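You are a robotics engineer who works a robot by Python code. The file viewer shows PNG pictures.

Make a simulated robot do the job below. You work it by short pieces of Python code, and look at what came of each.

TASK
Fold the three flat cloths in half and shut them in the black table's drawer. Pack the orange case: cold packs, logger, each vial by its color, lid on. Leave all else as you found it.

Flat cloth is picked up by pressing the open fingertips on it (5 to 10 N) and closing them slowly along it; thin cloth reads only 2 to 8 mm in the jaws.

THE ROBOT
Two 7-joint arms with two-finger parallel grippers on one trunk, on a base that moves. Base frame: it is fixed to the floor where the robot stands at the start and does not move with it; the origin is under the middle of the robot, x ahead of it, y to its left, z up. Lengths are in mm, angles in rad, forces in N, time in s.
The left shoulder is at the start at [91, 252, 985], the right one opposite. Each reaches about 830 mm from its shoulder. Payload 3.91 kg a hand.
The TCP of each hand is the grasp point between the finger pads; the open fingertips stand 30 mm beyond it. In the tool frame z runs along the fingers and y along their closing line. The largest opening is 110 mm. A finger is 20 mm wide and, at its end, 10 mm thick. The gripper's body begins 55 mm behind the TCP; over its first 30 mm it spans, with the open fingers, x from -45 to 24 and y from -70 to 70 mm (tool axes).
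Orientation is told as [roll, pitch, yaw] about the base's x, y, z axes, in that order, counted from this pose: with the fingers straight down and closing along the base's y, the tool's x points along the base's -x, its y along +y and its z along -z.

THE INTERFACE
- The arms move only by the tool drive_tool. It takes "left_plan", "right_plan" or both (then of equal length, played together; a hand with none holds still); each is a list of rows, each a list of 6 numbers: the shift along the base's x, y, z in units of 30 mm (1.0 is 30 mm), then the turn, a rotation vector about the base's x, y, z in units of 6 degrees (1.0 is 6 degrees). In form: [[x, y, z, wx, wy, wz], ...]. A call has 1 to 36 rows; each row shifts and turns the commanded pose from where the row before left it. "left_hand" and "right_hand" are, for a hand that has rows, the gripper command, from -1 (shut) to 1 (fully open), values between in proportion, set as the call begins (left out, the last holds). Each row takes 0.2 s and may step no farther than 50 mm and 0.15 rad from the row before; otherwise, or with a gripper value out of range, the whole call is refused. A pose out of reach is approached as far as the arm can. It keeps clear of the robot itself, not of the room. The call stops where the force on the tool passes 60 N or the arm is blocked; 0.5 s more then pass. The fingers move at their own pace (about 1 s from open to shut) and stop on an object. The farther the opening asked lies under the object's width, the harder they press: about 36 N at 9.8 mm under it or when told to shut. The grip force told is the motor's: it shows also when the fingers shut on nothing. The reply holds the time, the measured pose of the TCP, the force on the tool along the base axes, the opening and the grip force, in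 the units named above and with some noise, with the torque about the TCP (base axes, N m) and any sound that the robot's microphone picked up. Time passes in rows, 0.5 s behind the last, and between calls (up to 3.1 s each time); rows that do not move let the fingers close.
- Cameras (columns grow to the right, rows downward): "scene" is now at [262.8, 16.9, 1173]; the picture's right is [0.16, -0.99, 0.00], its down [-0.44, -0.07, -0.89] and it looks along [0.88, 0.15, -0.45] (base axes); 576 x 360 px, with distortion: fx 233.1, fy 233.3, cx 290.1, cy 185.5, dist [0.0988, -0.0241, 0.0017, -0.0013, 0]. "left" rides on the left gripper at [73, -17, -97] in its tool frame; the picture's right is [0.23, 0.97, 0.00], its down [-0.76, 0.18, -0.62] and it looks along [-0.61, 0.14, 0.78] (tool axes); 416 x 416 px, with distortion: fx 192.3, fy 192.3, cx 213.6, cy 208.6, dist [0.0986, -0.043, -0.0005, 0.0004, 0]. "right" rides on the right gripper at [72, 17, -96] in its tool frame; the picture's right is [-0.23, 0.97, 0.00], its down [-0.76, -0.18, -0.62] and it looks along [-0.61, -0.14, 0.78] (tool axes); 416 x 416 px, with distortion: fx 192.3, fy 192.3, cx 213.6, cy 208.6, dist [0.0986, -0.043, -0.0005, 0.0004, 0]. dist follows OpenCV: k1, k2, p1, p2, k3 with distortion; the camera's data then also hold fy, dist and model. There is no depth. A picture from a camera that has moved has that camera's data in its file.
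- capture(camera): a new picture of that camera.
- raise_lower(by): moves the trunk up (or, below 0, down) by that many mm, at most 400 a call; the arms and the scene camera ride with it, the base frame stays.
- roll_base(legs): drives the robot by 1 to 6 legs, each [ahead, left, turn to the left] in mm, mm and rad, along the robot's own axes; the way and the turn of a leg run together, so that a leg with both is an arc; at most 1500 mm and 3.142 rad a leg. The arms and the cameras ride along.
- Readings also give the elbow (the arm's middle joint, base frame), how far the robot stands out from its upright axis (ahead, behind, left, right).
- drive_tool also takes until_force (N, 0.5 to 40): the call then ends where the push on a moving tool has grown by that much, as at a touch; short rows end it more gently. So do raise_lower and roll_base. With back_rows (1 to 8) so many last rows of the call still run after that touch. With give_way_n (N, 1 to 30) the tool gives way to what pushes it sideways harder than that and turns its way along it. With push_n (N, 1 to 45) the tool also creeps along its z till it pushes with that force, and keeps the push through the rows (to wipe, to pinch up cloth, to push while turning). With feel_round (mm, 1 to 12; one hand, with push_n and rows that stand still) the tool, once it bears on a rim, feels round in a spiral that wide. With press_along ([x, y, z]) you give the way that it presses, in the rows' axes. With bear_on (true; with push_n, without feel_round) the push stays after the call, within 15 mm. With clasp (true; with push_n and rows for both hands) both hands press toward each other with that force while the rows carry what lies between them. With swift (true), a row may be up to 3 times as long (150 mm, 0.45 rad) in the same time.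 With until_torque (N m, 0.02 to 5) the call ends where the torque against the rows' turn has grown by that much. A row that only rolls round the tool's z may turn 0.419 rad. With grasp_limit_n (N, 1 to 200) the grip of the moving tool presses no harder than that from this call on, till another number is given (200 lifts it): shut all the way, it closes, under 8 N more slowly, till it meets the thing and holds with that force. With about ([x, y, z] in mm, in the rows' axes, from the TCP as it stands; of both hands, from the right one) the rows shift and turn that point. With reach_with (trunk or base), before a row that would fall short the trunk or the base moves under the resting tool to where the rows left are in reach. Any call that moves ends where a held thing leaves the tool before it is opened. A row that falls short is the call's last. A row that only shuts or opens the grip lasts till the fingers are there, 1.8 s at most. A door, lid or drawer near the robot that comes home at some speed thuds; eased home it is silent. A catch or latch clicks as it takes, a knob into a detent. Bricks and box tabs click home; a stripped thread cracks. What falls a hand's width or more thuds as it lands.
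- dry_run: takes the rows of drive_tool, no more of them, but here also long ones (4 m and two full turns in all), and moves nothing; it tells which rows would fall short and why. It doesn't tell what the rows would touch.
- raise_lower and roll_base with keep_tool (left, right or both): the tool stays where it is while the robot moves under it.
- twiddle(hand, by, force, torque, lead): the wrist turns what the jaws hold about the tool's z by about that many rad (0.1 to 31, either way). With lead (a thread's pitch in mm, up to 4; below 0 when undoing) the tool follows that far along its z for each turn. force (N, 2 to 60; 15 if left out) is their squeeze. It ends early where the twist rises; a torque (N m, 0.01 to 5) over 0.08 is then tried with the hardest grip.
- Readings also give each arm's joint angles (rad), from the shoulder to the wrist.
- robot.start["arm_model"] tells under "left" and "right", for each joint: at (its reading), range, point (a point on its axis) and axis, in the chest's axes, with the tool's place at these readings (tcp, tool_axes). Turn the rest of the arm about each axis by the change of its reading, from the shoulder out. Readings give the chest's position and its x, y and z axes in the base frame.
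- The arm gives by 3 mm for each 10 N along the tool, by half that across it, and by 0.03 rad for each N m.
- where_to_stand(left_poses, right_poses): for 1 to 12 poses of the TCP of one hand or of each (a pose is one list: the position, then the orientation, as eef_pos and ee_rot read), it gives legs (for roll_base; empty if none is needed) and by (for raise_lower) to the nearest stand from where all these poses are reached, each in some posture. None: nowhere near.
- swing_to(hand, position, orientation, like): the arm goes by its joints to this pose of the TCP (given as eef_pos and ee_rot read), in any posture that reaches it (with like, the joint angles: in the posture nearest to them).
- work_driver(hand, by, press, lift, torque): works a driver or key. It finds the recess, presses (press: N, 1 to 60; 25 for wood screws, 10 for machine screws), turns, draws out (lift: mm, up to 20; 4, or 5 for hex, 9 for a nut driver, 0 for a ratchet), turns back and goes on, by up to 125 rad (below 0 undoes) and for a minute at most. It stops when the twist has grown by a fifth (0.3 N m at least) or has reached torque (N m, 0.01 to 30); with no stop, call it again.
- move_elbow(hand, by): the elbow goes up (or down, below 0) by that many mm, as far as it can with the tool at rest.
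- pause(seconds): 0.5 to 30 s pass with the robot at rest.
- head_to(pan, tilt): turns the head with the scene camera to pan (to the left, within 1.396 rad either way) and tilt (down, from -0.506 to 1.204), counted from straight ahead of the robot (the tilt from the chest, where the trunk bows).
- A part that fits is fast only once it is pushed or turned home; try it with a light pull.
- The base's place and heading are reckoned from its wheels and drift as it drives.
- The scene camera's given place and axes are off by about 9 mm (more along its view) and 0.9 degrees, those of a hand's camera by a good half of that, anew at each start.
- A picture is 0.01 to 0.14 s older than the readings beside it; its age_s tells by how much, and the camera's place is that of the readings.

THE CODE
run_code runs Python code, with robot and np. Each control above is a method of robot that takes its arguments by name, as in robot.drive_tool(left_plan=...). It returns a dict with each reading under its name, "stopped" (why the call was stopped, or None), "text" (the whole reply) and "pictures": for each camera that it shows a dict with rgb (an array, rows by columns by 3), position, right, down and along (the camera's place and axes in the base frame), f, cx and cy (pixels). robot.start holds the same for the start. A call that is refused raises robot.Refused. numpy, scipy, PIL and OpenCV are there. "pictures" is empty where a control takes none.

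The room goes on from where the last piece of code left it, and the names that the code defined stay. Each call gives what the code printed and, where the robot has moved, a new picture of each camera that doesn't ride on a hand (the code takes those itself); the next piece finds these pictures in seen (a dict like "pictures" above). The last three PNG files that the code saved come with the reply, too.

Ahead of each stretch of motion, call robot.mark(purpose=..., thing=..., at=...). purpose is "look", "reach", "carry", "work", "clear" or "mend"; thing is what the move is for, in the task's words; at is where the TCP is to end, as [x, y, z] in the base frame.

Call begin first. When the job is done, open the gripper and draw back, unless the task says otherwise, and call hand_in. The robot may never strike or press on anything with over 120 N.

Request:
begin()

```text
The code runs in /workdir/runs/start0.
time_s: 0.0
left_eef_pos: [378.5, 463.5, 930.2]
left_ee_rot: [0.007, 0.007, 0.0]
left_contact_force: [0.0, 0.0, 0.0]
left_torque: [0.0, 0.0, 0.0]
left_width: 110.0
left_gripper_force: 0.1
left_joint angles: [0.906, 1.941, -0.084, 2.058, 1.976, -1.583, 0.422]
left_elbow: [88.0, 563.1, 1107.0]
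right_eef_pos: [300.8, 11.3, 995.4]
right_ee_rot: [-0.003, -0.009, 0.001]
right_contact_force: [0.0, 0.0, 0.0]
right_torque: [0.0, 0.0, 0.0]
right_width: 110.0
right_gripper_force: 0.0
right_joint angles: [2.532, 0.126, -1.173, 2.021, -1.086, 1.806, -1.126]
right_elbow: [402.9, -266.1, 1101.9]
trunk travel left (down, up): [-244.0, 271.0]
robot x, y, heading: [0.4, 0.1, 0.002]
stands out: [480.0, 320.0, 640.0, 340.0]
chest position: [74.7, -0.1, 997.0]
chest axes: [[0.8034, 0.0, -0.5954], [0.0, 1.0, 0.0], [0.5954, 0.0, 0.8034]]
head pan, tilt: [0.164, 0.464]
at 0 s; pictures: scene
```

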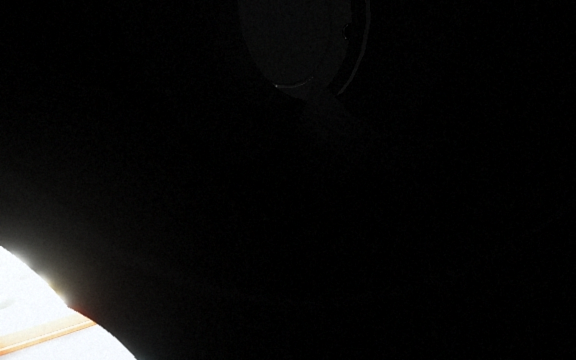

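```python
from PIL import Image
import cv2, json
def save(p,name,s=2):
    im=Image.fromarray(p['rgb']); im=im.resize((int(im.width*s),int(im.height*s)),Image.LANCZOS); im.save(name)
print(robot.start.keys())
print({k:v for k,v in robot.start.items() if k not in('pictures','text')})
for c in ['left','right']:
    r=robot.capture(camera=c)
    p=r['pictures'][c]
    print({k:v for k,v in p.items() if k!='rgb'})
    save(p,c+'.png')
print(r['text'])
print([m for m in dir(robot) if not m.startswith('_')])
```

```text
dict_keys(['stopped', 'text', 'time_s', 'left_eef_pos', 'left_ee_rot', 'left_contact_force', 'left_torque', 'left_width', 'left_gripper_force', 'left_joint angles', 'left_elbow', 'right_eef_pos', 'right_ee_rot', 'right_contact_force', 'right_torque', 'right_width', 'right_gripper_force', 'right_joint angles', 'right_elbow', 'trunk travel left (down, up)', 'robot x, y, heading', 'stands out', 'chest position', 'chest axes', 'head pan, tilt', 'pictures', 'arm_model'])
{'stopped': None, 'time_s': 0.0, 'left_eef_pos': [378.5, 463.5, 930.2], 'left_ee_rot': [0.007, 0.007, 0.0], 'left_contact_force': [0.0, 0.0, 0.0], 'left_torque': [0.0, 0.0, 0.0], 'left_width': 110.0, 'left_gripper_force': 0.1, 'left_joint angles': [0.906, 1.941, -0.084, 2.058, 1.976, -1.583, 0.422], 'left_elbow': [88.0, 563.1, 1107.0], 'right_eef_pos': [300.8, 11.3, 995.4], 'right_ee_rot': [-0.003, -0.009, 0.001], 'right_contact_force': [0.0, 0.0, 0.0], 'right_torque': [0.0, 0.0, 0.0], 'right_width': 110.0, 'right_gripper_force': 0.0, 'right_joint angles': [2.532, 0.126, -1.173, 2.021, -1.086, 1.806, -1.126], 'right_elbow': [402.9, -266.1, 1101.9], 'trunk travel left (down, up)': [-244.0, 271.0], 'robot x, y, heading': [0.4, 0.1, 0.002], 'stands out': [480.0, 320.0, 640.0, 340.0], 'chest position':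 [74.7, -0.1, 997.0], 'chest axes': [[0.8034, 0.0, -0.5954], [0.0, 1.0, 0.0], [0.5954, 0.0, 0.8034]], 'head pan, tilt': [0.164, 0.464], 'arm_model': {'left': {'at': [0.90617, 1.94168, -0.08308, 2.05844, 1.97641, -1.58301, 0.42237], 'range': [[-1.15192, 2.96706], [-0.40143, 2.56563], [-2.56563, 2.56563], [0.03491, 2.51327], [-2.86234, 2.86234], [-2.00713, 2.00713], [-3.00197, 3.00197]], 'point': [[20.0, 182.0, 0.0], [20.0, 252.0, 0.0], [-8.5, 345.1, 22.3], [-54.7, 563.1, 96.5], [19.1, 547.9, 166.4], [171.6, 462.2, 280.5], [204.1, 462.5, 236.1]], 'axis': [[0.0, -1.0, 0.0], [0.6167, 0.0, 0.7872], [0.2853, -0.932, -0.2235], [0.68, 0.3611, -0.6382], [-0.7304, 0.4102, -0.5461], [-0.3276, -0.912, -0.2469], [-0.5904, -0.0064, 0.8071]], 'slides': [False, False, False, False, False, False, False], 'tcp': [283.8, 463.4, 127.2], 'tool_axes': [[-0.8071, 0.0003, -0.5904], [-0.0035, 1.0, 0.0053], [0.5904, 0.0064, -0.8071]]}, 'right': {'at': [2.5323, 0.12549, -1.17338, 2.02109, -1.08542, 1.80624, -1.12574], 'range': [[-1.15192, 2.96706], [-0.40143, 2.56563], [-2.56563, 2.56563], [0.03491, 2.51327], [-2.86234, 2.86234], [-2.00713, 2.00713], [-3.00197, 3.00197]], 'point': [[20.0, -182.0, 0.0], [20.0, -252.0, 0.0], [76.7, -264.5, 81.2], [201.4, -266.2, 280.3], [166.9, -171.3, 299.5], [68.0, 12.1, 285.0], [101.2, 11.9, 241.1]], 'axis': [[0.0, -1.0, 0.0], [0.8201, 0.0, -0.5722], [0.5678, -0.1251, 0.8136], [-0.7839, -0.384, 0.4879], [-0.4734, 0.8781, -0.0696], [-0.7211, -0.4317, -0.542], [0.6024, -0.0041, -0.7982]], 'slides': [False, False, False, False, False, False, False], 'tcp': [182.5, 11.3, 133.3], 'tool_axes': [[-0.7982, -0.0013, -0.6024], [0.0014, 1.0, -0.0041], [0.6024, -0.0041, -0.7982]]}}}
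{'position': array([ 306.2,  445.9, 1027.8]), 'right': array([-0.2301,  0.9731,  0.0072]), 'down': array([0.7652, 0.1764, 0.6192]), 'along': array([ 0.6013,  0.148 , -0.7852]), 'f': 192.3, 'cx': 213.6, 'cy': 208.6, 'fy': 192.3, 'dist': array([ 0.0986, -0.043 , -0.0005,  0.0004,  0.    ]), 'model': 'radial', 'age_s': 0.028}
{'position': array([ 227.7,   28.1, 1090.1]), 'right': array([ 0.2225,  0.9749, -0.0025]), 'down': array([ 0.7571, -0.1711,  0.6305]), 'along': array([ 0.6142, -0.1422, -0.7762]), 'f': 192.3, 'cx': 213.6, 'cy': 208.6, 'fy': 192.3, 'dist': array([ 0.0986, -0.043 , -0.0005,  0.0004,  0.    ]), 'model': 'radial', 'age_s': 0.041}
taken
['Refused', 'start']
at 0 s; pictures: left.png, right.png
```

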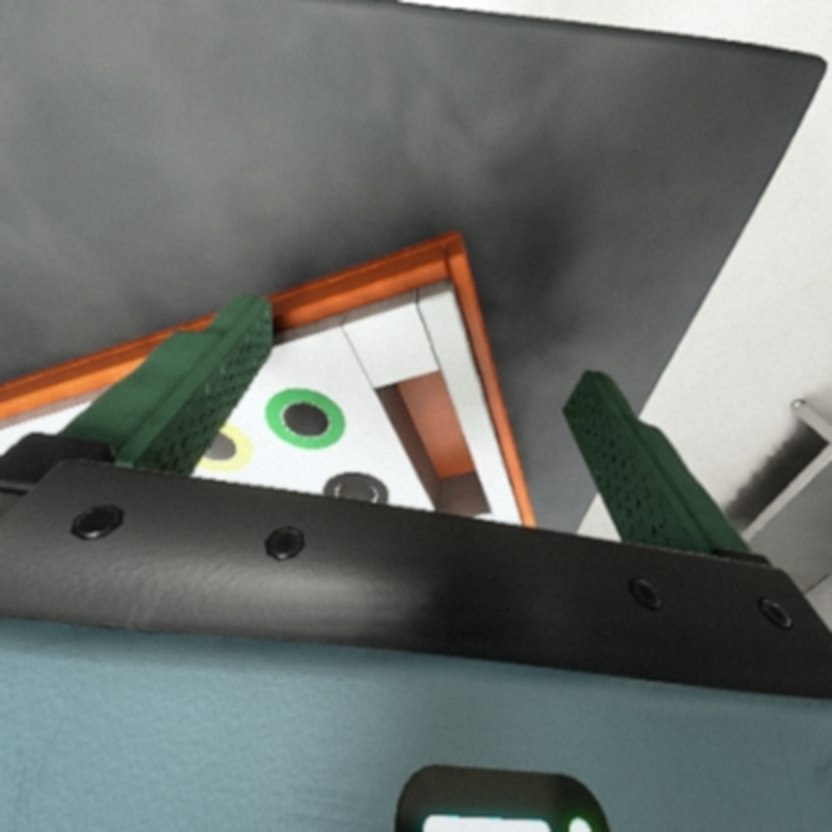

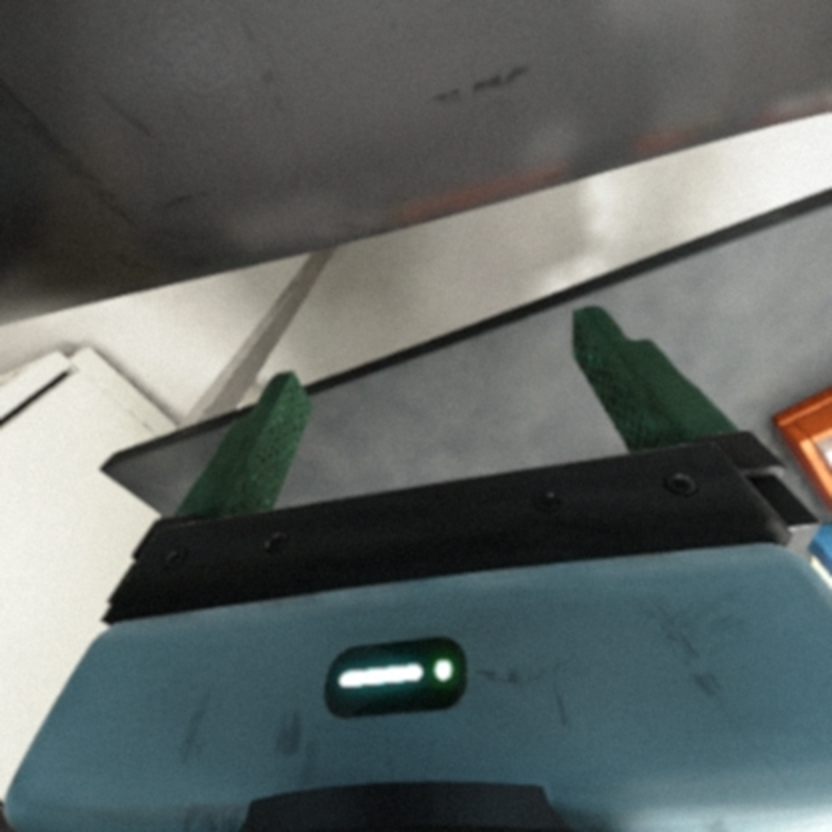

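```python
from scipy.spatial.transform import Rotation as Rot
ST={}
def upd(r):
    for k,v in r.items():
        if k not in('pictures','text','arm_model'): ST[k]=v
    return r
upd(robot.start)
R0=np.array([[-1,0,0],[0,1,0],[0,0,-1.]])
def Rof(rpy): return Rot.from_euler('xyz',rpy).as_matrix()@R0
def rpy_of(R): return Rot.from_matrix(R@R0.T).as_euler('xyz')
def pos(h): return np.array(ST[h+'_eef_pos'],float)
def ori(h): return Rof(ST[h+'_ee_rot'])
def brief(r,hs=('left','right')):
    print('t',r.get('time_s'),'stopped:',r.get('stopped'))
    for h in hs:
        if h+'_eef_pos' in r: print(' ',h,r[h+'_eef_pos'],r[h+'_ee_rot'],'F',r[h+'_contact_force'],'T',r[h+'_torque'],'w',r[h+'_width'],'g',r[h+'_gripper_force'],'elb',r.get(h+'_elbow'))
    known=('time_s','left_','right_','trunk travel','robot x','stands out','chest ','head pan')
    for l in r['text'].split('\n'):
        if not l.startswith(known): print('  >',l)
def seg(p0,R_0,p1,R_1,step=40,astep=0.13,n=None):
    d=np.array(p1,float)-p0; w=Rot.from_matrix(R_1@R_0.T).as_rotvec()
    if n is None: n=int(max(1,np.ceil(np.linalg.norm(d)/step),np.ceil(np.linalg.norm(w)/astep)))
    return [list(d/n/30)+list(w/n/np.radians(6)) for i in range(n)]
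robot.mark(purpose='look',thing='table with the orange case',at=[330,-380,1000])
rows=seg(pos('right'),ori('right'),[330,-380,1000],Rof([0,0,0]))
print(robot.dry_run(right_plan=rows)['text'])
r=upd(robot.drive_tool(right_plan=rows)); brief(r); print(r['pictures'].keys())
```

```text
right hand would fall short: row 2, 3, 4, 5, 6, 7, 8, 9, 10 (row 2: the arm would meet the robot's body; short by 31.0 mm and 0.0 rad; another posture of the arm reaches the last pose; with reach_with the robot looks for a place from which the rows are in reach)
t 0.8 stopped: None
  left [378.4, 464.0, 929.9] [0.005, 0.007, 0.0] F [-0.2, 0.2, 0.0] T [-0.03, -0.03, 0.01] w 110.0 g 0.0 elb [88.0, 563.1, 1107.0]
  right [303.8, -36.2, 995.9] [-0.003, -0.009, 0.001] F [0.0, 0.1, 0.1] T [-0.02, 0.0, 0.0] w 110.0 g 0.2 elb [394.0, -320.0, 1108.9]
  > right hand out of reach, approached as far as the arm can: row 2 (row 2: the arm would meet the robot's body; short by 31.0 mm and 0.0 rad)
  > right joints allow a turn about the tool's z of: [0.349, -0.349]
dict_keys([])
at 1 s; pictures: scene
```

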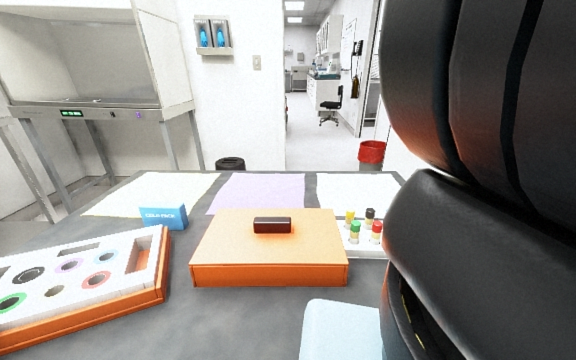

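```python
AM=robot.start['arm_model']
def fk(h,q):
    m=AM[h]; T=np.eye(4); pts=[]
    for i in range(7):
        a=np.array(m['axis'][i]); a/=np.linalg.norm(a); p=np.array(m['point'][i])
        pts.append((T@np.r_[p,1])[:3])
        R=Rot.from_rotvec(a*(q[i]-m['at'][i])).as_matrix()
        M=np.eye(4); M[:3,:3]=R; M[:3,3]=p-R@p
        T=T@M
    tcp=(T@np.r_[m['tcp'],1])[:3]; Rt=T[:3,:3]@np.array(m['tool_axes']).T
    C=np.array(ST['chest axes']).T; c=np.array(ST['chest position'])
    return c+C@tcp, C@Rt, np.array([c+C@p for p in pts])
np.set_printoptions(precision=3,suppress=True,linewidth=150)
print(fk('left',ST['left_joint angles']))
print(fk('right',ST['right_joint angles']))
print(fk('right',ST['left_joint angles']))
print(ST['right_joint angles'])
save(seen['scene'],'s.png',3)
print({k:v for k,v in seen['scene'].items() if k!='rgb'})
```

```text
(array([378.45 , 463.575, 930.256]), array([[-1.   ,  0.001, -0.005],
       [ 0.001,  1.   ,  0.005],
       [ 0.005,  0.005, -1.   ]]), array([[  90.558,  182.396,  985.611],
       [  90.551,  252.396,  985.576],
       [  80.922,  345.535, 1020.349],
       [  87.965,  563.64 , 1107.197],
       [ 188.88 ,  548.423, 1119.373],
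       [ 379.315,  462.668, 1120.229],
       [ 379.068,  462.883, 1065.205]]))
(array([303.703, -36.461, 995.717]), array([[-1.   , -0.003,  0.009],
       [-0.003,  1.   , -0.005],
       [-0.009, -0.005, -1.   ]]), array([[  90.594, -181.604,  985.793],
       [  90.601, -251.604,  985.828],
       [ 180.432, -280.133, 1018.711],
       [ 393.656, -320.052, 1108.916],
       [ 381.12 , -224.253, 1143.987],
       [ 302.006,  -35.515, 1185.77 ],
       [ 302.55 ,  -35.759, 1130.732]]))
(array([ 378.416, -462.814,  930.624]), array([[-1.   , -0.001, -0.005],
       [-0.001,  1.   , -0.006],
       [ 0.005, -0.006, -1.   ]]), array([[  90.594, -181.604,  985.793],
       [  90.601, -251.604,  985.828],
       [  80.976, -344.647, 1020.688],
       [  88.039, -562.725, 1107.799],
       [ 188.947, -547.45 , 1120.011],
       [ 379.408, -461.717, 1120.681],
       [ 379.117, -461.982, 1065.642]]))
[2.559, 0.29, -1.185, 2.133, -1.023, 1.78, -1.178]
{'position': array([ 262.5,   17.6, 1173.8]), 'right': array([ 0.164, -0.986,  0.001]), 'down': array([-0.442, -0.074, -0.894]), 'along': array([ 0.882,  0.147, -0.449]), 'f': 233.1, 'cx': 290.1, 'cy': 185.5, 'fy': 233.3, 'dist': array([ 0.099, -0.024,  0.002, -0.001,  0.   ]), 'model': 'radial', 'age_s': 0.03}
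at 1 s; pictures: s.png
```

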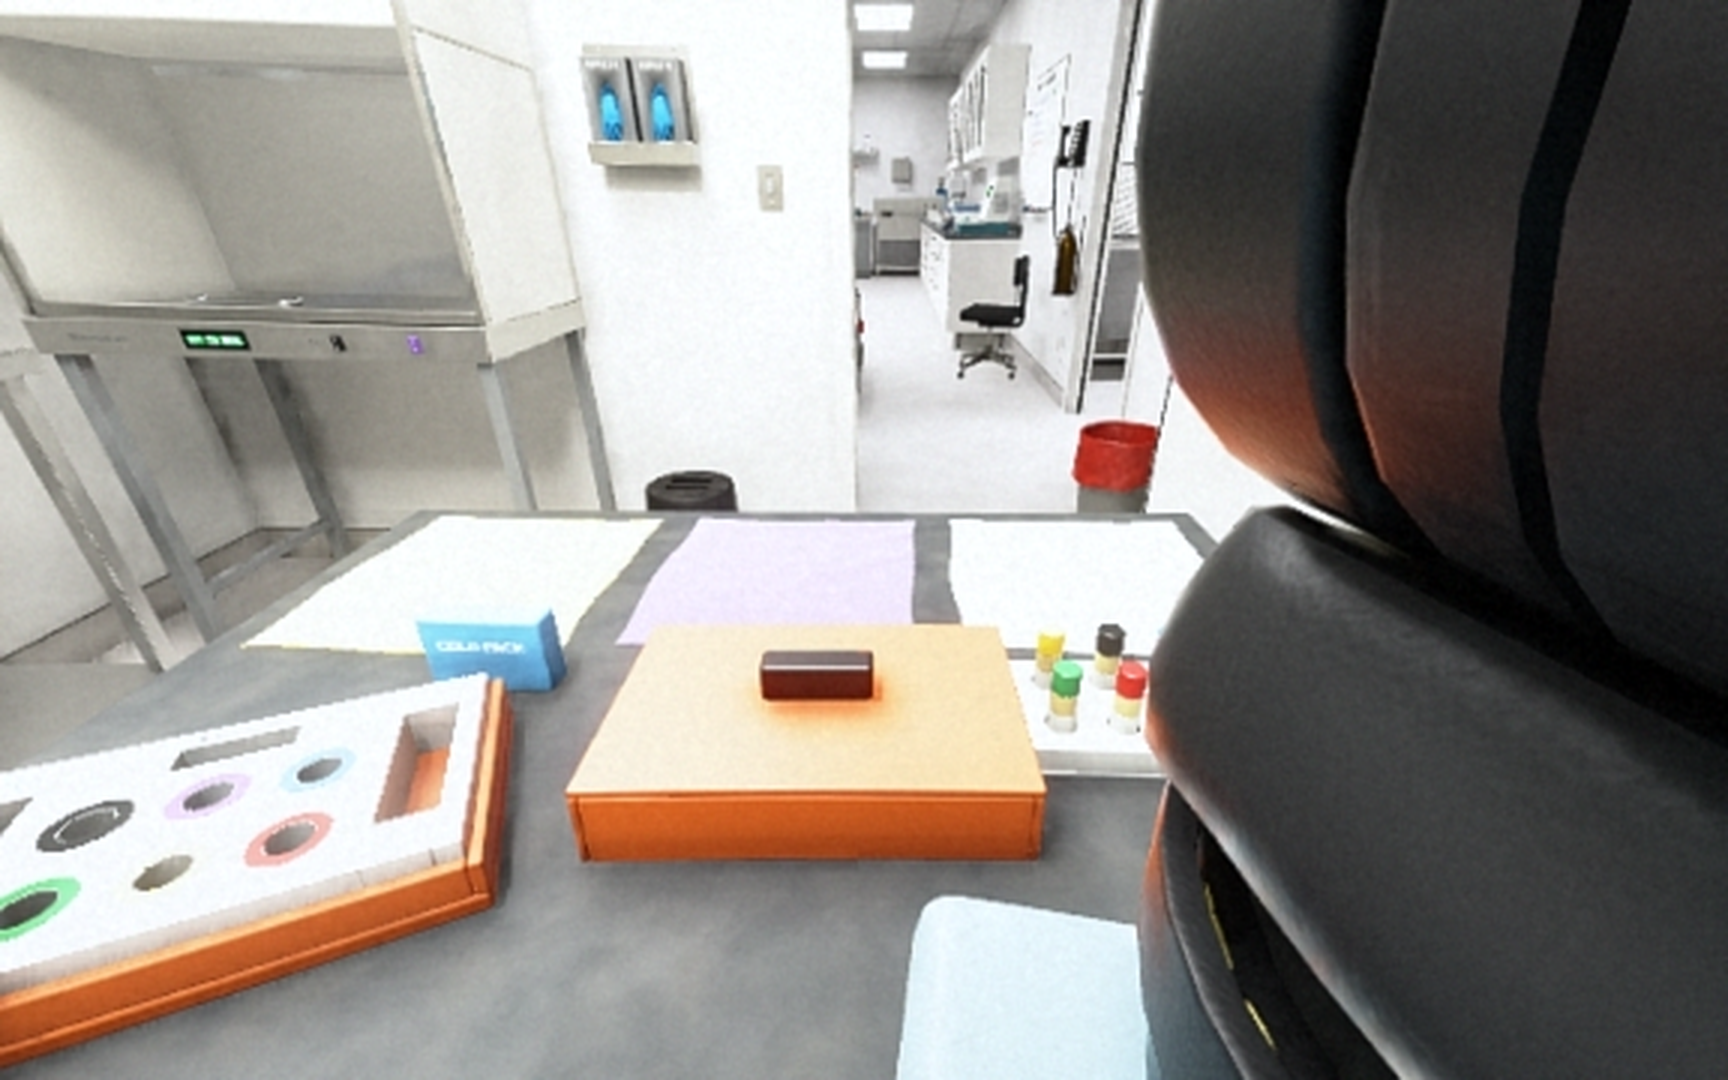

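```python
robot.mark(purpose='look',thing='table with the orange case',at=[378,-420,1000])
try:
    r=upd(robot.swing_to(hand='right',position=[378,-420,1000],orientation=[0,0,0],like=ST['left_joint angles'])); brief(r)
    print(ST['right_joint angles'])
except robot.Refused as e: print('refused',e)
```

```text
t 8.2 stopped: None
  left [378.4, 463.6, 930.1] [0.007, 0.007, 0.0] F [-0.1, 0.2, 0.3] T [-0.03, -0.01, 0.0] w 110.0 g 0.0 elb [87.9, 563.1, 1108.0]
  right [377.6, -419.5, 999.9] [-0.002, -0.002, 0.0] F [0.0, 0.1, 0.2] T [-0.01, 0.0, -0.01] w 110.0 g 0.0 elb [99.0, -545.1, 1146.1]
[0.771, 2.047, 0.22, 2.026, 2.154, -1.66, 0.504]
at 8 s; pictures: scene
```

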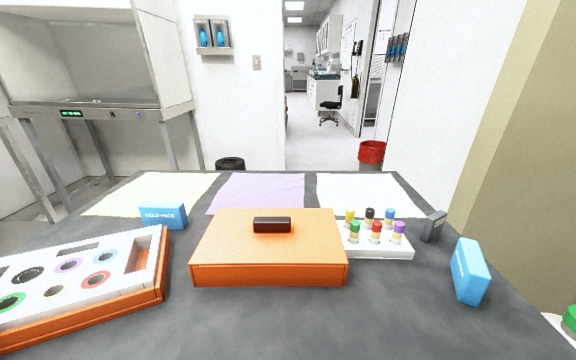

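```python
PICS={}
def cap(c,name=None,s=3):
    r=robot.capture(camera=c); p=r['pictures'][c]
    if name: PICS[name]=p; save(p,name+'.png',s)
    return p
PICS['s0']=seen['scene']
robot.mark(purpose='look',thing='table and its drawer',at=list(pos('right')))
r=upd(robot.head_to(pan=-0.75,tilt=0.75)); print(r['pictures'].keys()); cap('scene','sR')
r=upd(robot.head_to(pan=0.16,tilt=0.85)); cap('scene','sC')
r=upd(robot.head_to(pan=0.9,tilt=0.7)); cap('scene','sL')
brief(r)
```

```text
dict_keys([])
t 12.9 stopped: None
  left [378.5, 463.5, 930.2] [0.007, 0.007, 0.0] F [-0.1, 0.1, 0.4] T [-0.01, -0.01, 0.0] w 110.0 g 0.0 elb [87.9, 563.1, 1108.0]
  right [377.7, -419.6, 999.7] [0.0, -0.002, 0.002] F [-0.2, 0.2, -0.1] T [-0.03, -0.03, -0.01] w 110.0 g 0.0 elb [99.0, -545.1, 1146.1]
at 13 s; pictures: scene, sR.png, sC.png, sL.png
```

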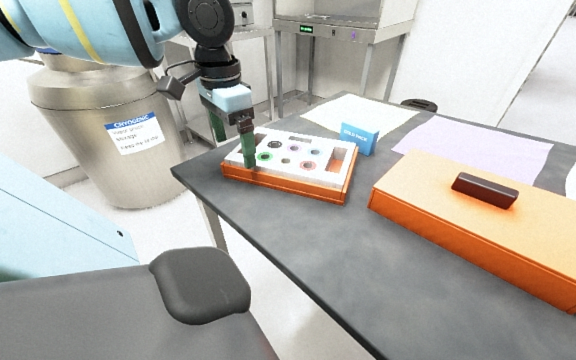

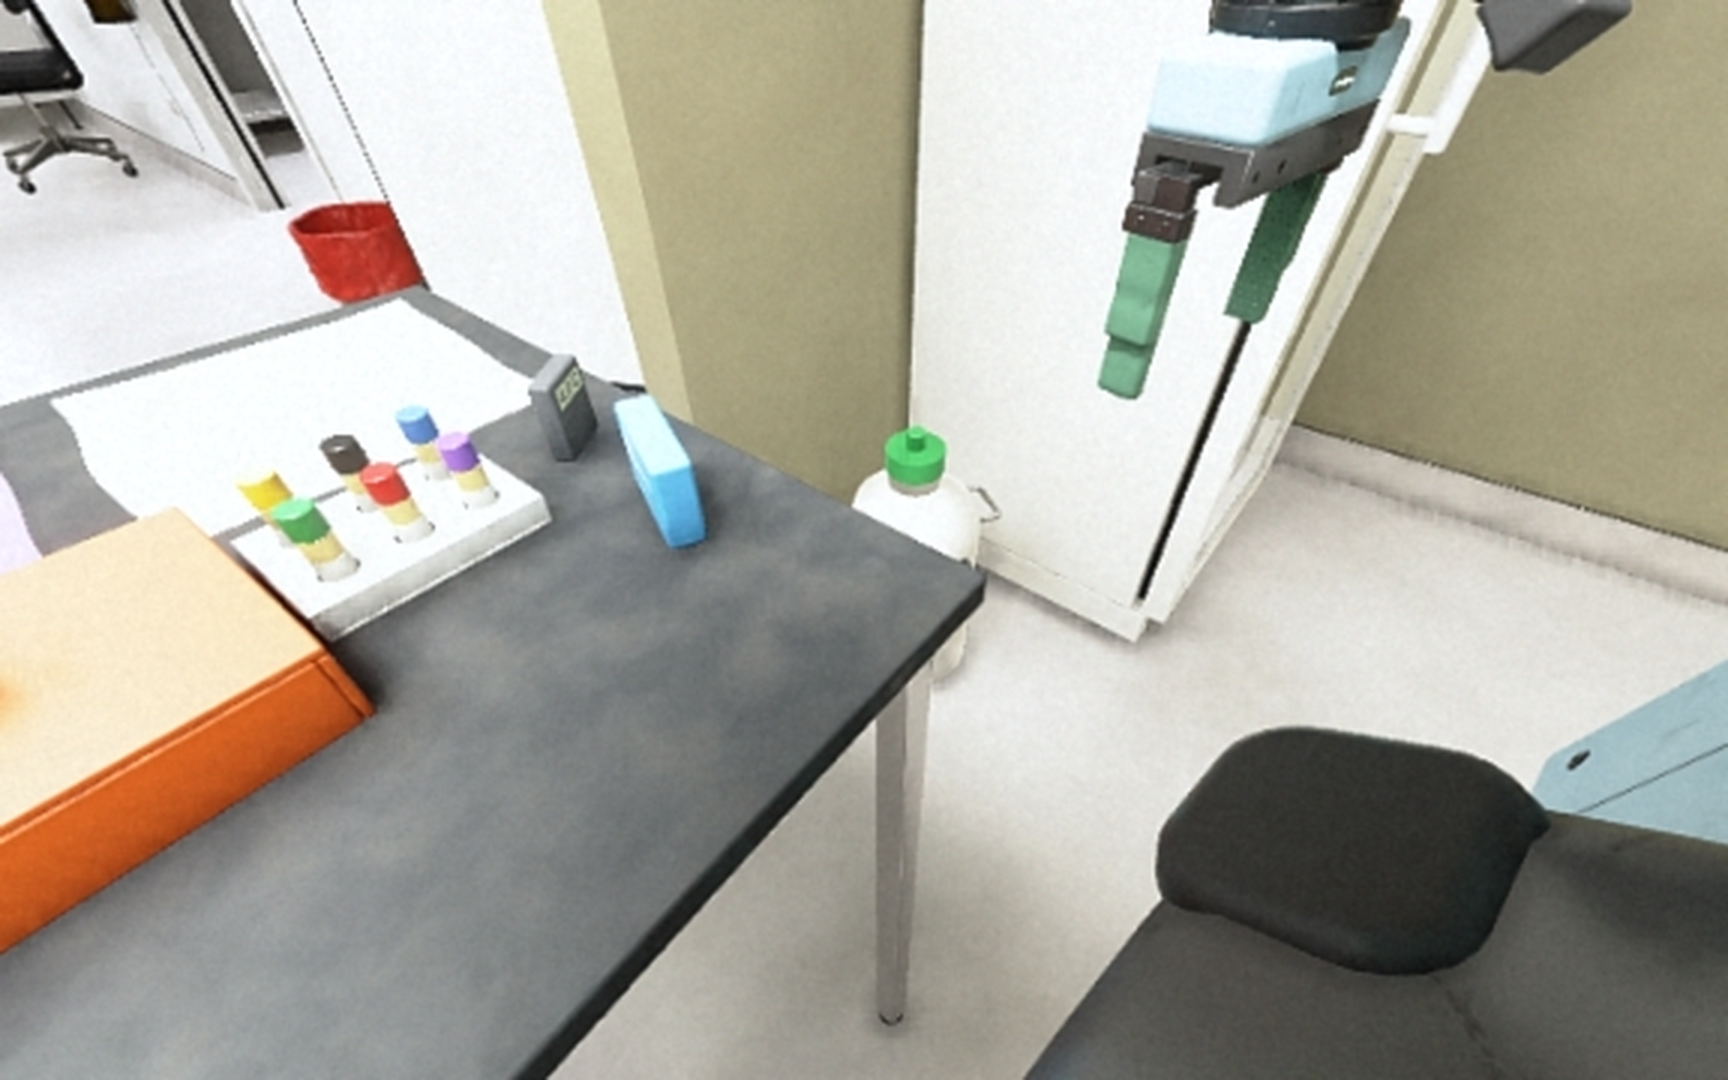

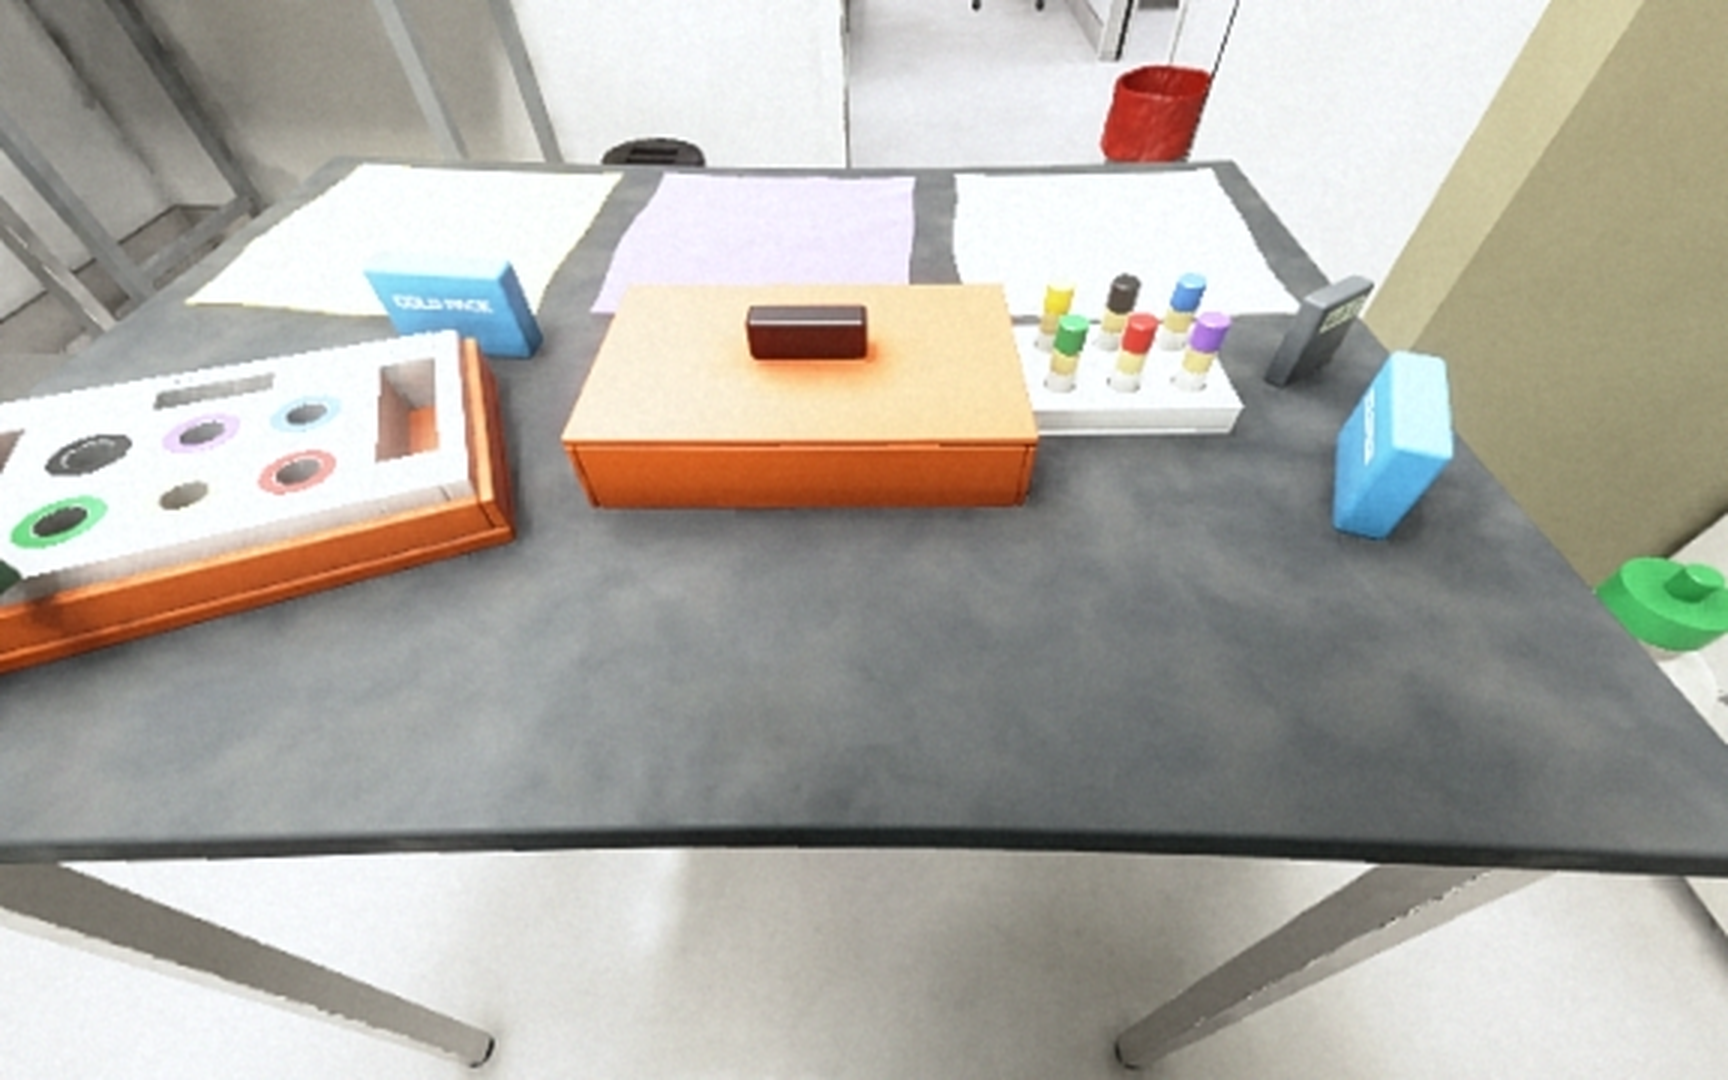

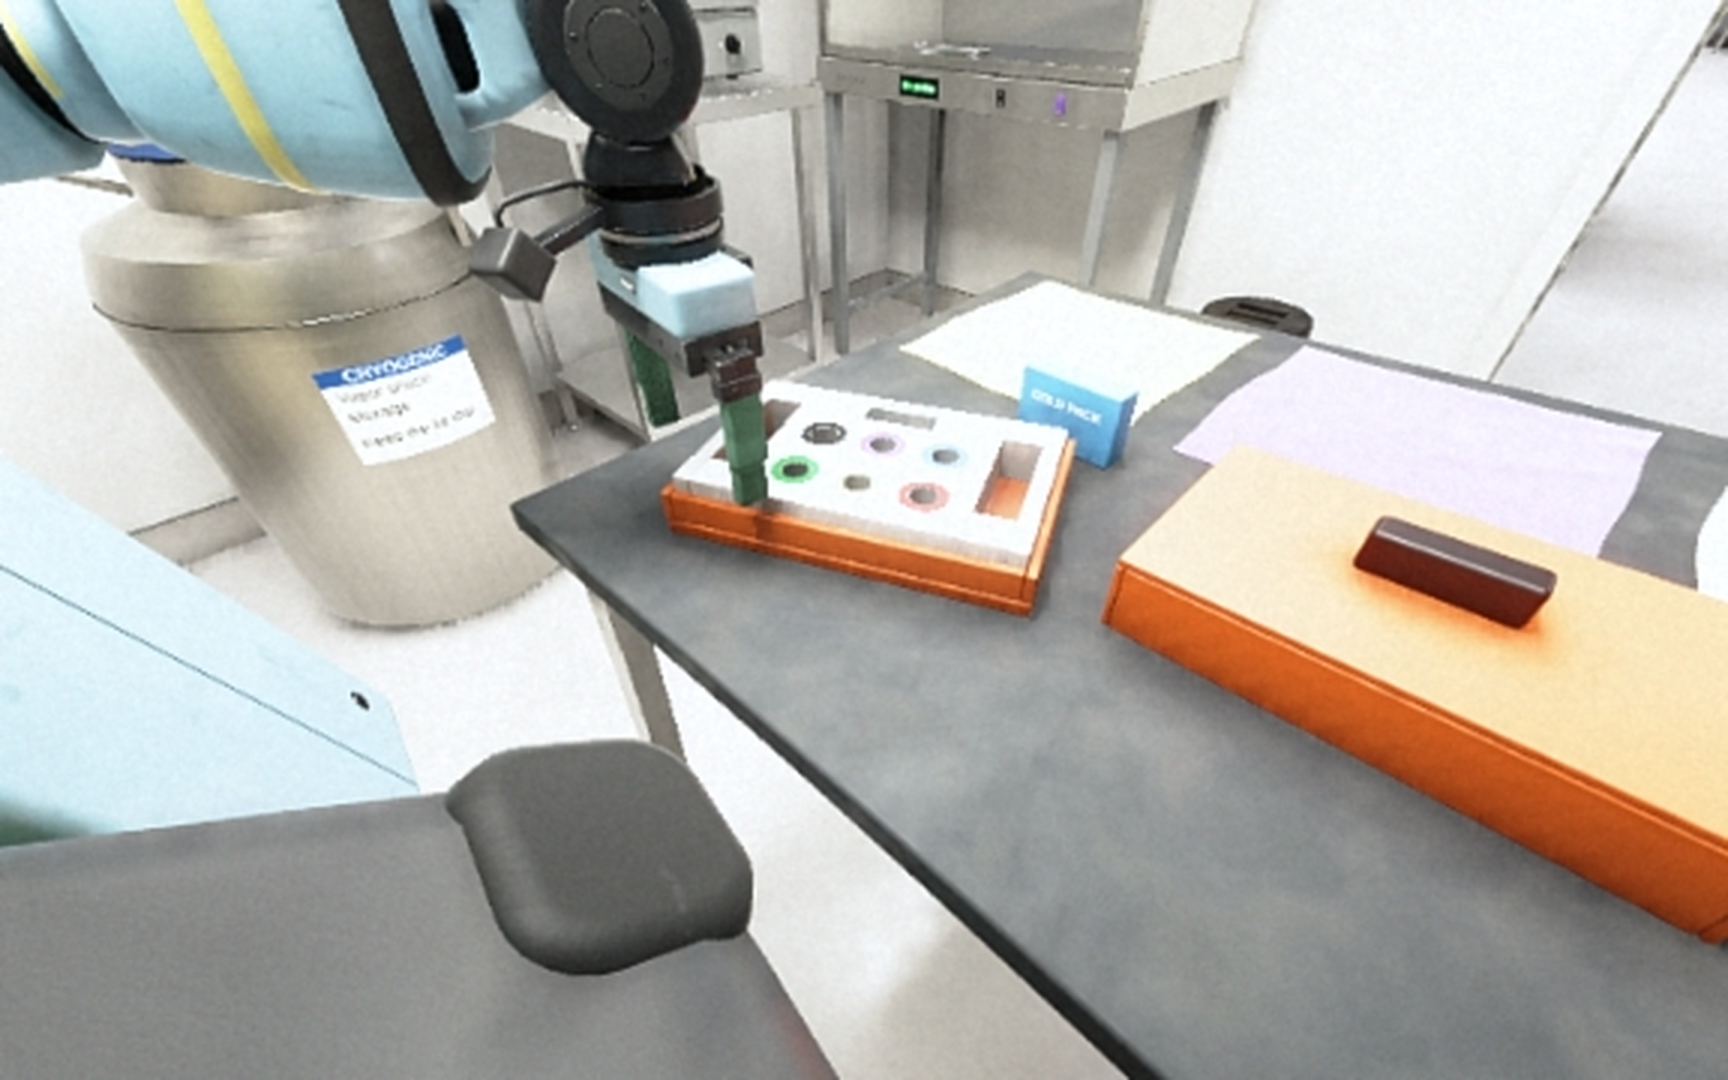

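```python
def K_(p): return np.array([[p['f'],0,p['cx']],[0,p.get('fy',p['f']),p['cy']],[0,0,1.]])
def Rc(p): return np.array([p['right'],p['down'],p['along']],float)
def ray(p,u,v,s=1):
    u=(u+0.5)/s-0.5; v=(v+0.5)/s-0.5
    x=cv2.undistortPointsIter(np.array([[[u,v]]],float),K_(p),np.array(p['dist'],float),None,None,(3,100,1e-9))[0,0]
    d=Rc(p).T@np.r_[x,1]; return np.array(p['position'],float),d/np.linalg.norm(d)
def onz(p,u,v,z,s=1):
    o,d=ray(p,u,v,s); return o+d*(z-o[2])/d[2]
def proj(p,X,s=1):
    X=np.atleast_2d(np.array(X,float)); c=(X-np.array(p['position']))@Rc(p).T
    x=c[:,0]/c[:,2]; y=c[:,1]/c[:,2]; k1,k2,p1,p2,k3=p['dist']; r2=x*x+y*y
    f=1+k1*r2+k2*r2*r2+k3*r2**3
    xd=x*f+2*p1*x*y+p2*(r2+2*x*x); yd=y*f+p1*(r2+2*y*y)+2*p2*x*y
    uv=np.c_[p['f']*xd+p['cx'],p.get('fy',p['f'])*yd+p['cy']]
    uv[(c[:,2]<=0)|(r2>3.2)]=-1e4
    return (uv+0.5)*s-0.5
def tri(obs):
    A=np.zeros((3,3)); b=np.zeros(3); rs=[ray(*o) for o in obs]
    for o,d in rs:
        M=np.eye(3)-np.outer(d,d); A+=M; b+=M@o
    X=np.linalg.solve(A,b); return X,[float(np.round(np.linalg.norm(np.cross(X-o,d)),1)) for o,d in rs]
def ortho(p,z,x0,x1,y0,y1,res=1.0,name=None,grid=100):
    # top view: up = +x, left = +y
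    xs=np.arange(x1,x0,-res); ys=np.arange(y1,y0,-res)
    Y,X=np.meshgrid(ys,xs); P=np.c_[X.ravel(),Y.ravel(),np.full(X.size,z)]
    uv=proj(p,P).astype(np.float32)
    im=cv2.remap(p['rgb'],uv[:,0].reshape(X.shape),uv[:,1].reshape(X.shape),cv2.INTER_CUBIC)
    im=np.ascontiguousarray(im)
    if grid:
        ov=im.copy()
        for x in np.arange(np.ceil(x0/grid)*grid,x1,grid):
            v=int(round((x1-x)/res)); cv2.line(ov,(0,v),(im.shape[1],v),(255,0,255),1)
        for y in np.arange(np.ceil(y0/grid)*grid,y1,grid):
            u=int(round((y1-y)/res)); cv2.line(ov,(u,0),(u,im.shape[0]),(255,0,255),1)
        im=cv2.addWeighted(ov,0.35,im,0.65,0)
        for x in np.arange(np.ceil(x0/grid)*grid,x1,grid):
            v=int(round((x1-x)/res)); cv2.putText(im,str(int(x)),(2,v-2),0,0.4,(255,0,0),1)
        for y in np.arange(np.ceil(y0/grid)*grid,y1,grid):
            u=int(round((y1-y)/res)); cv2.putText(im,str(int(y)),(u+2,12),0,0.4,(255,0,0),1)
    if name: Image.fromarray(im).save(name+'.png')
    return im
pl=cap('left','l0',2); pr=cap('right','r0',2)
sL=PICS['sL']; sR=PICS['sR']; sC=PICS['sC']; s0=PICS['s0']
print('corner NL',tri([(pl,824,62,2),(sL,513,505,3)]))
print('green',tri([(pl,305,418,2),(sL,795,468,3),(sC,60,521,3)]))
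for n,p,u,v in [('legL',sC,485,1052),('legR',sC,1128,1052),('legR',sR,890,1018),('carboy',sR,935,678),('fridge',sR,1140,640),('fridge2',sR,980,575),('wallR',sR,1275,460),('wallR2',sR,1720,610),('cryo',sL,430,625),('cryo2',sL,560,570),('cryo3',sL,320,610),('bsc leg',sL,840,352),('tab leg',sL,815,362),('tableg2',sL,645,440)]:
    print(n,onz(p,u,v,0,3))
```

```text
corner NL (array([271.867, 570.739, 845.938]), [8.2, 8.2])
green (array([426.435, 417.776, 888.77 ]), [0.8, 2.7, 2.0])
legL [318.091 527.267   0.   ]
legR [ 443.188 -291.998    0.   ]
legR [ 429.916 -285.753    0.   ]
carboy [ 779.112 -750.083    0.   ]
fridge [  556.695 -1140.132     0.   ]
fridge2 [  911.379 -1043.528     0.   ]
wallR [  663.395 -1973.812     0.   ]
wallR2 [ -180.503 -2079.619     0.   ]
cryo [ 156.046 1566.711    0.   ]
cryo2 [ 438.656 1576.847    0.   ]
cryo3 [ -12.732 1764.827    0.   ]
bsc leg [1732.964 2177.488    0.   ]
tab leg [1606.512 2164.63     0.   ]
tableg2 [ 863.869 2026.395    0.   ]
at 13 s; pictures: l0.png, r0.png
```

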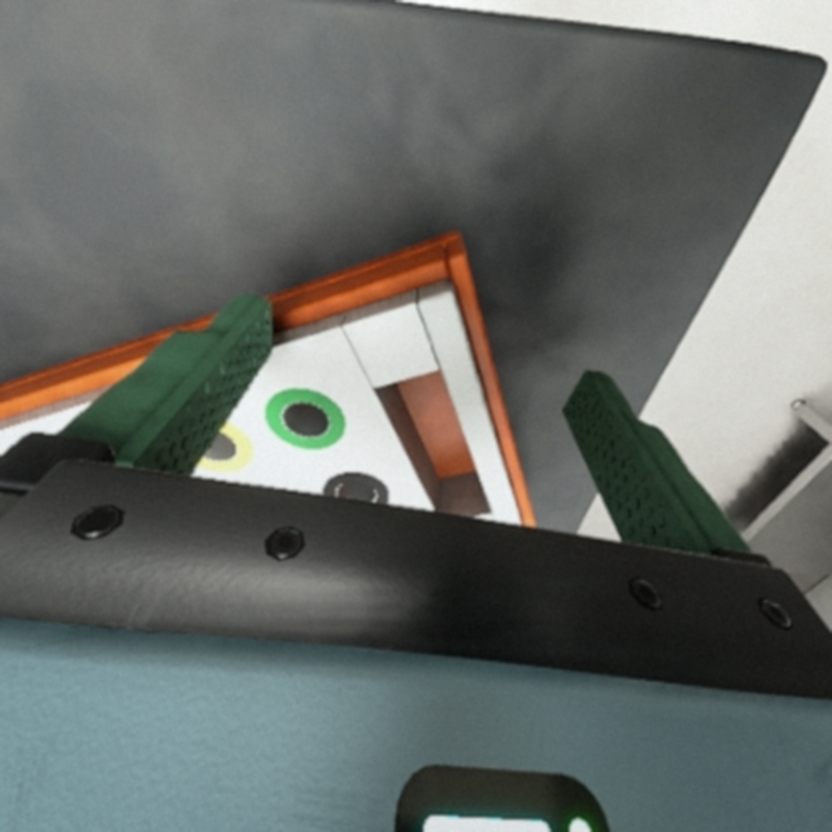

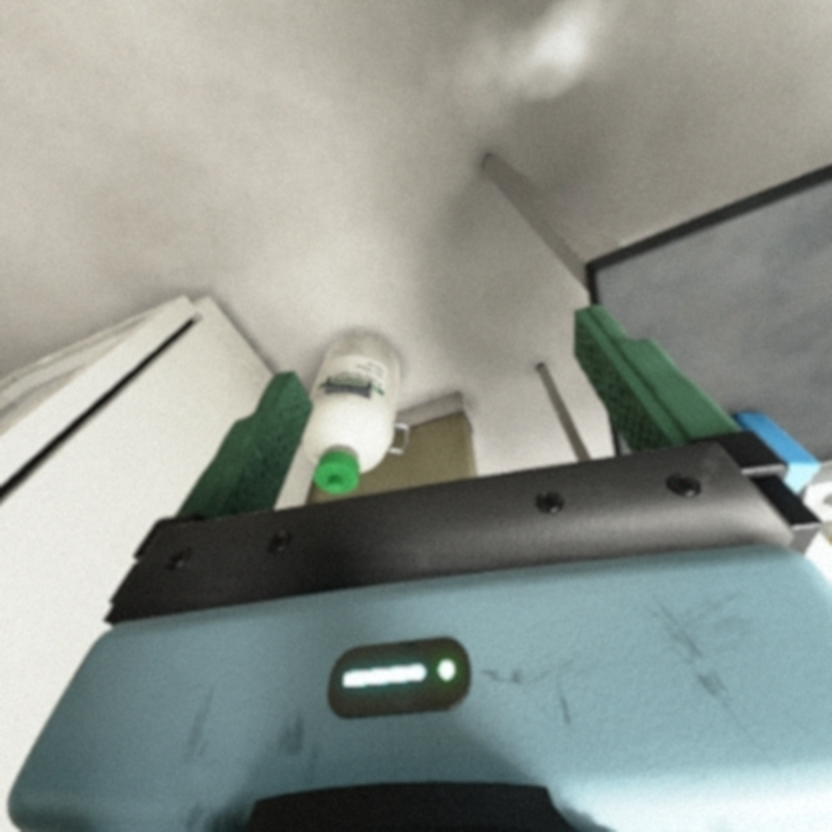

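```python
print('corner NR',tri([(pr,590,265,2),(sR,980,575,3)]))
print('case corner bottom',tri([(pl,458,235,2),(sL,665,487,3)]))
print('cap',tri([(pr,335,478,2),(sR,916,432,3)]))
ZT=840
a=ortho(sC,ZT,200,1300,-450,750,1.2,'o1')
b=ortho(sL,0,-600,3000,-300,2800,4,'o2',grid=500)
c=ortho(s0,0,500,4500,-1500,2800,5,'o3',grid=500)
```

```text
corner NR (array([ 407.5  , -322.017,  841.934]), [1.6, 1.6])
case corner bottom (array([345.218, 463.458, 882.47 ]), [8.2, 8.2])
cap (array([ 823.648, -708.348,  575.47 ]), [4.0, 4.0])
at 13 s; pictures: o1.png, o2.png, o3.png
```

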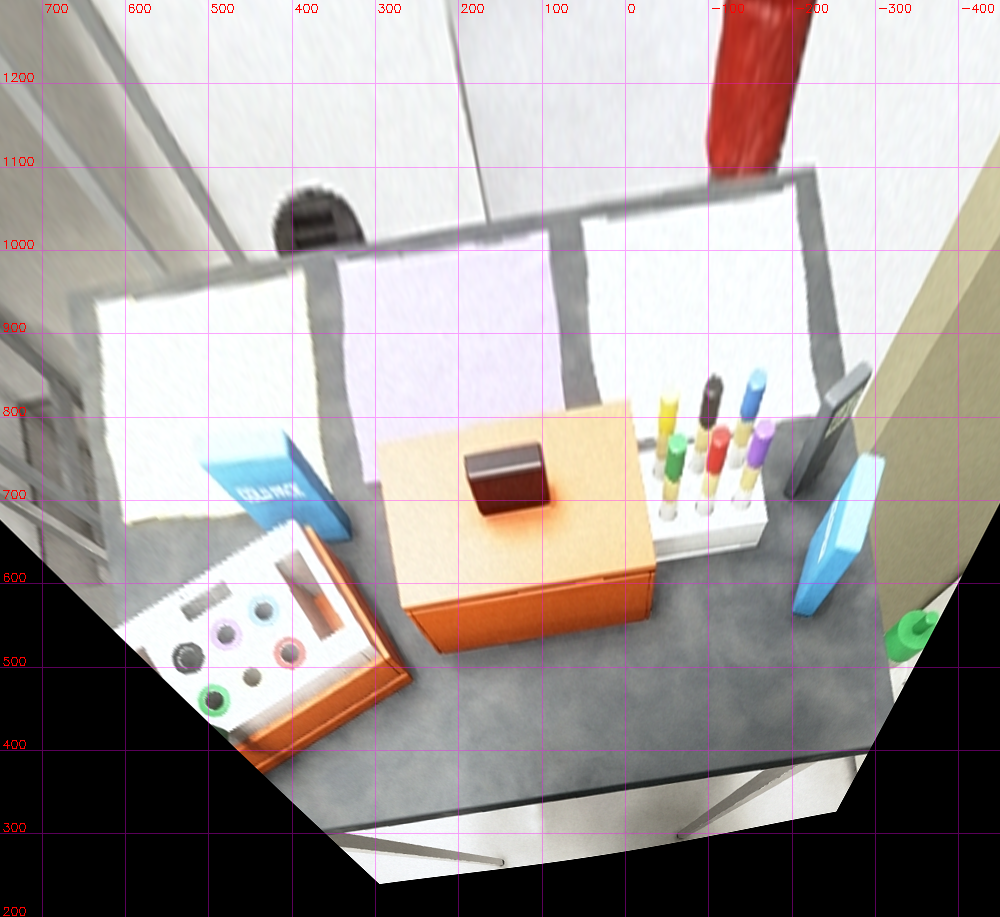

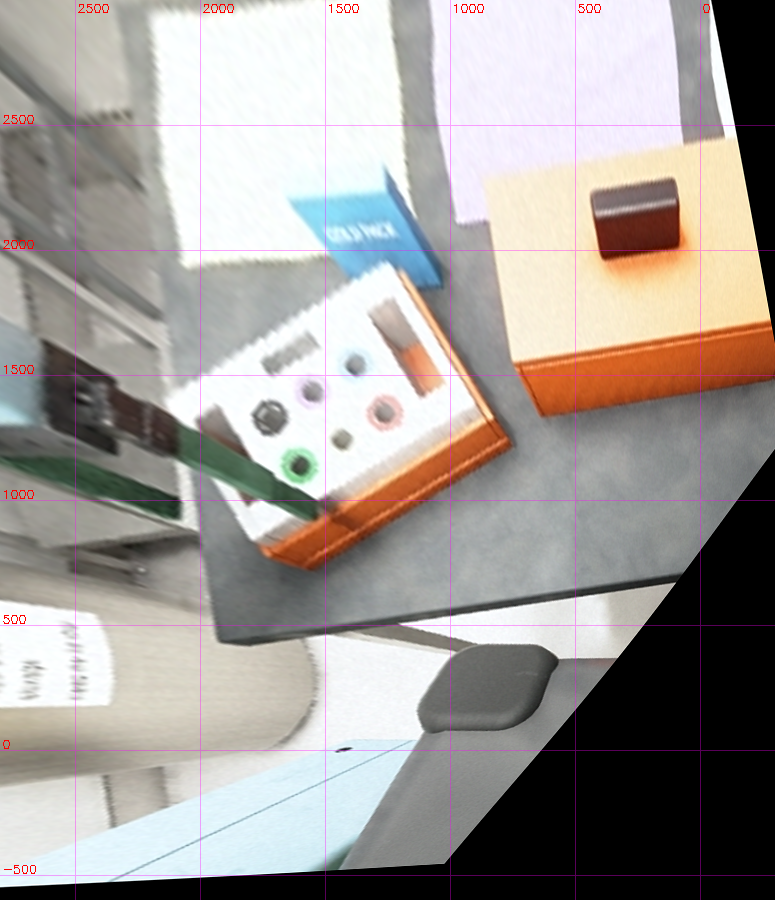

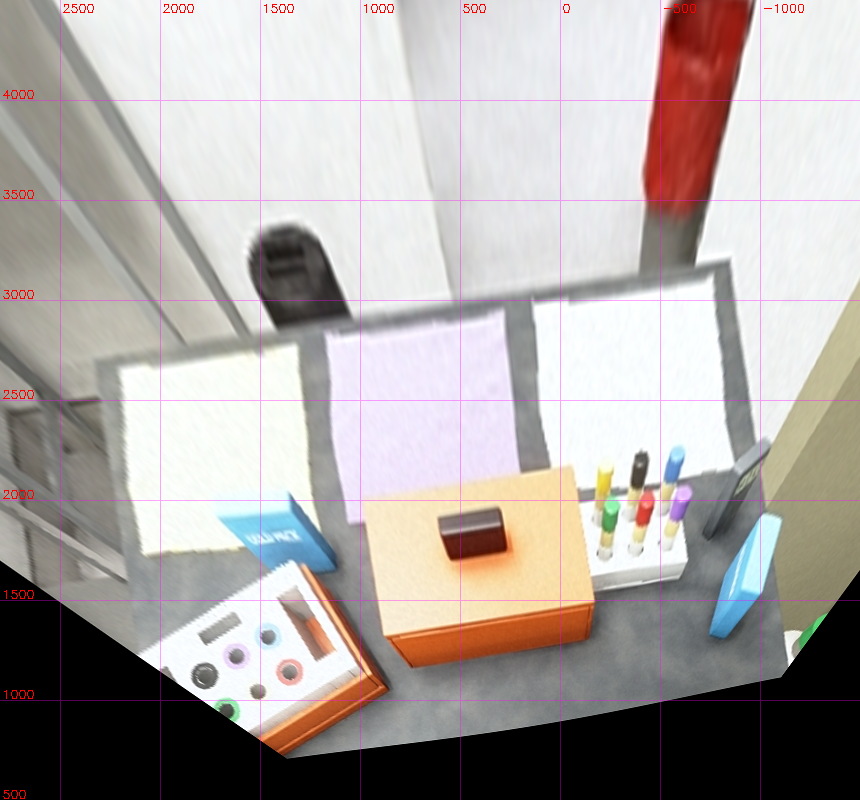

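```python
def crop(p,u0,v0,u1,v1,s,name,gain=1.0,gamma=1.0):
    im=p['rgb'][v0:v1,u0:u1].astype(float)/255
    im=np.clip((im*gain)**gamma,0,1)
    im=Image.fromarray((im*255).astype(np.uint8)).resize(((u1-u0)*s,(v1-v0)*s),Image.BICUBIC); im.save(name+'.png')
crop(sR,120,70,340,260,6,'c1')
crop(pr,200,60,416,280,5,'c2',gamma=0.7)
```

```text
at 13 s; pictures: c1.png, c2.png
```

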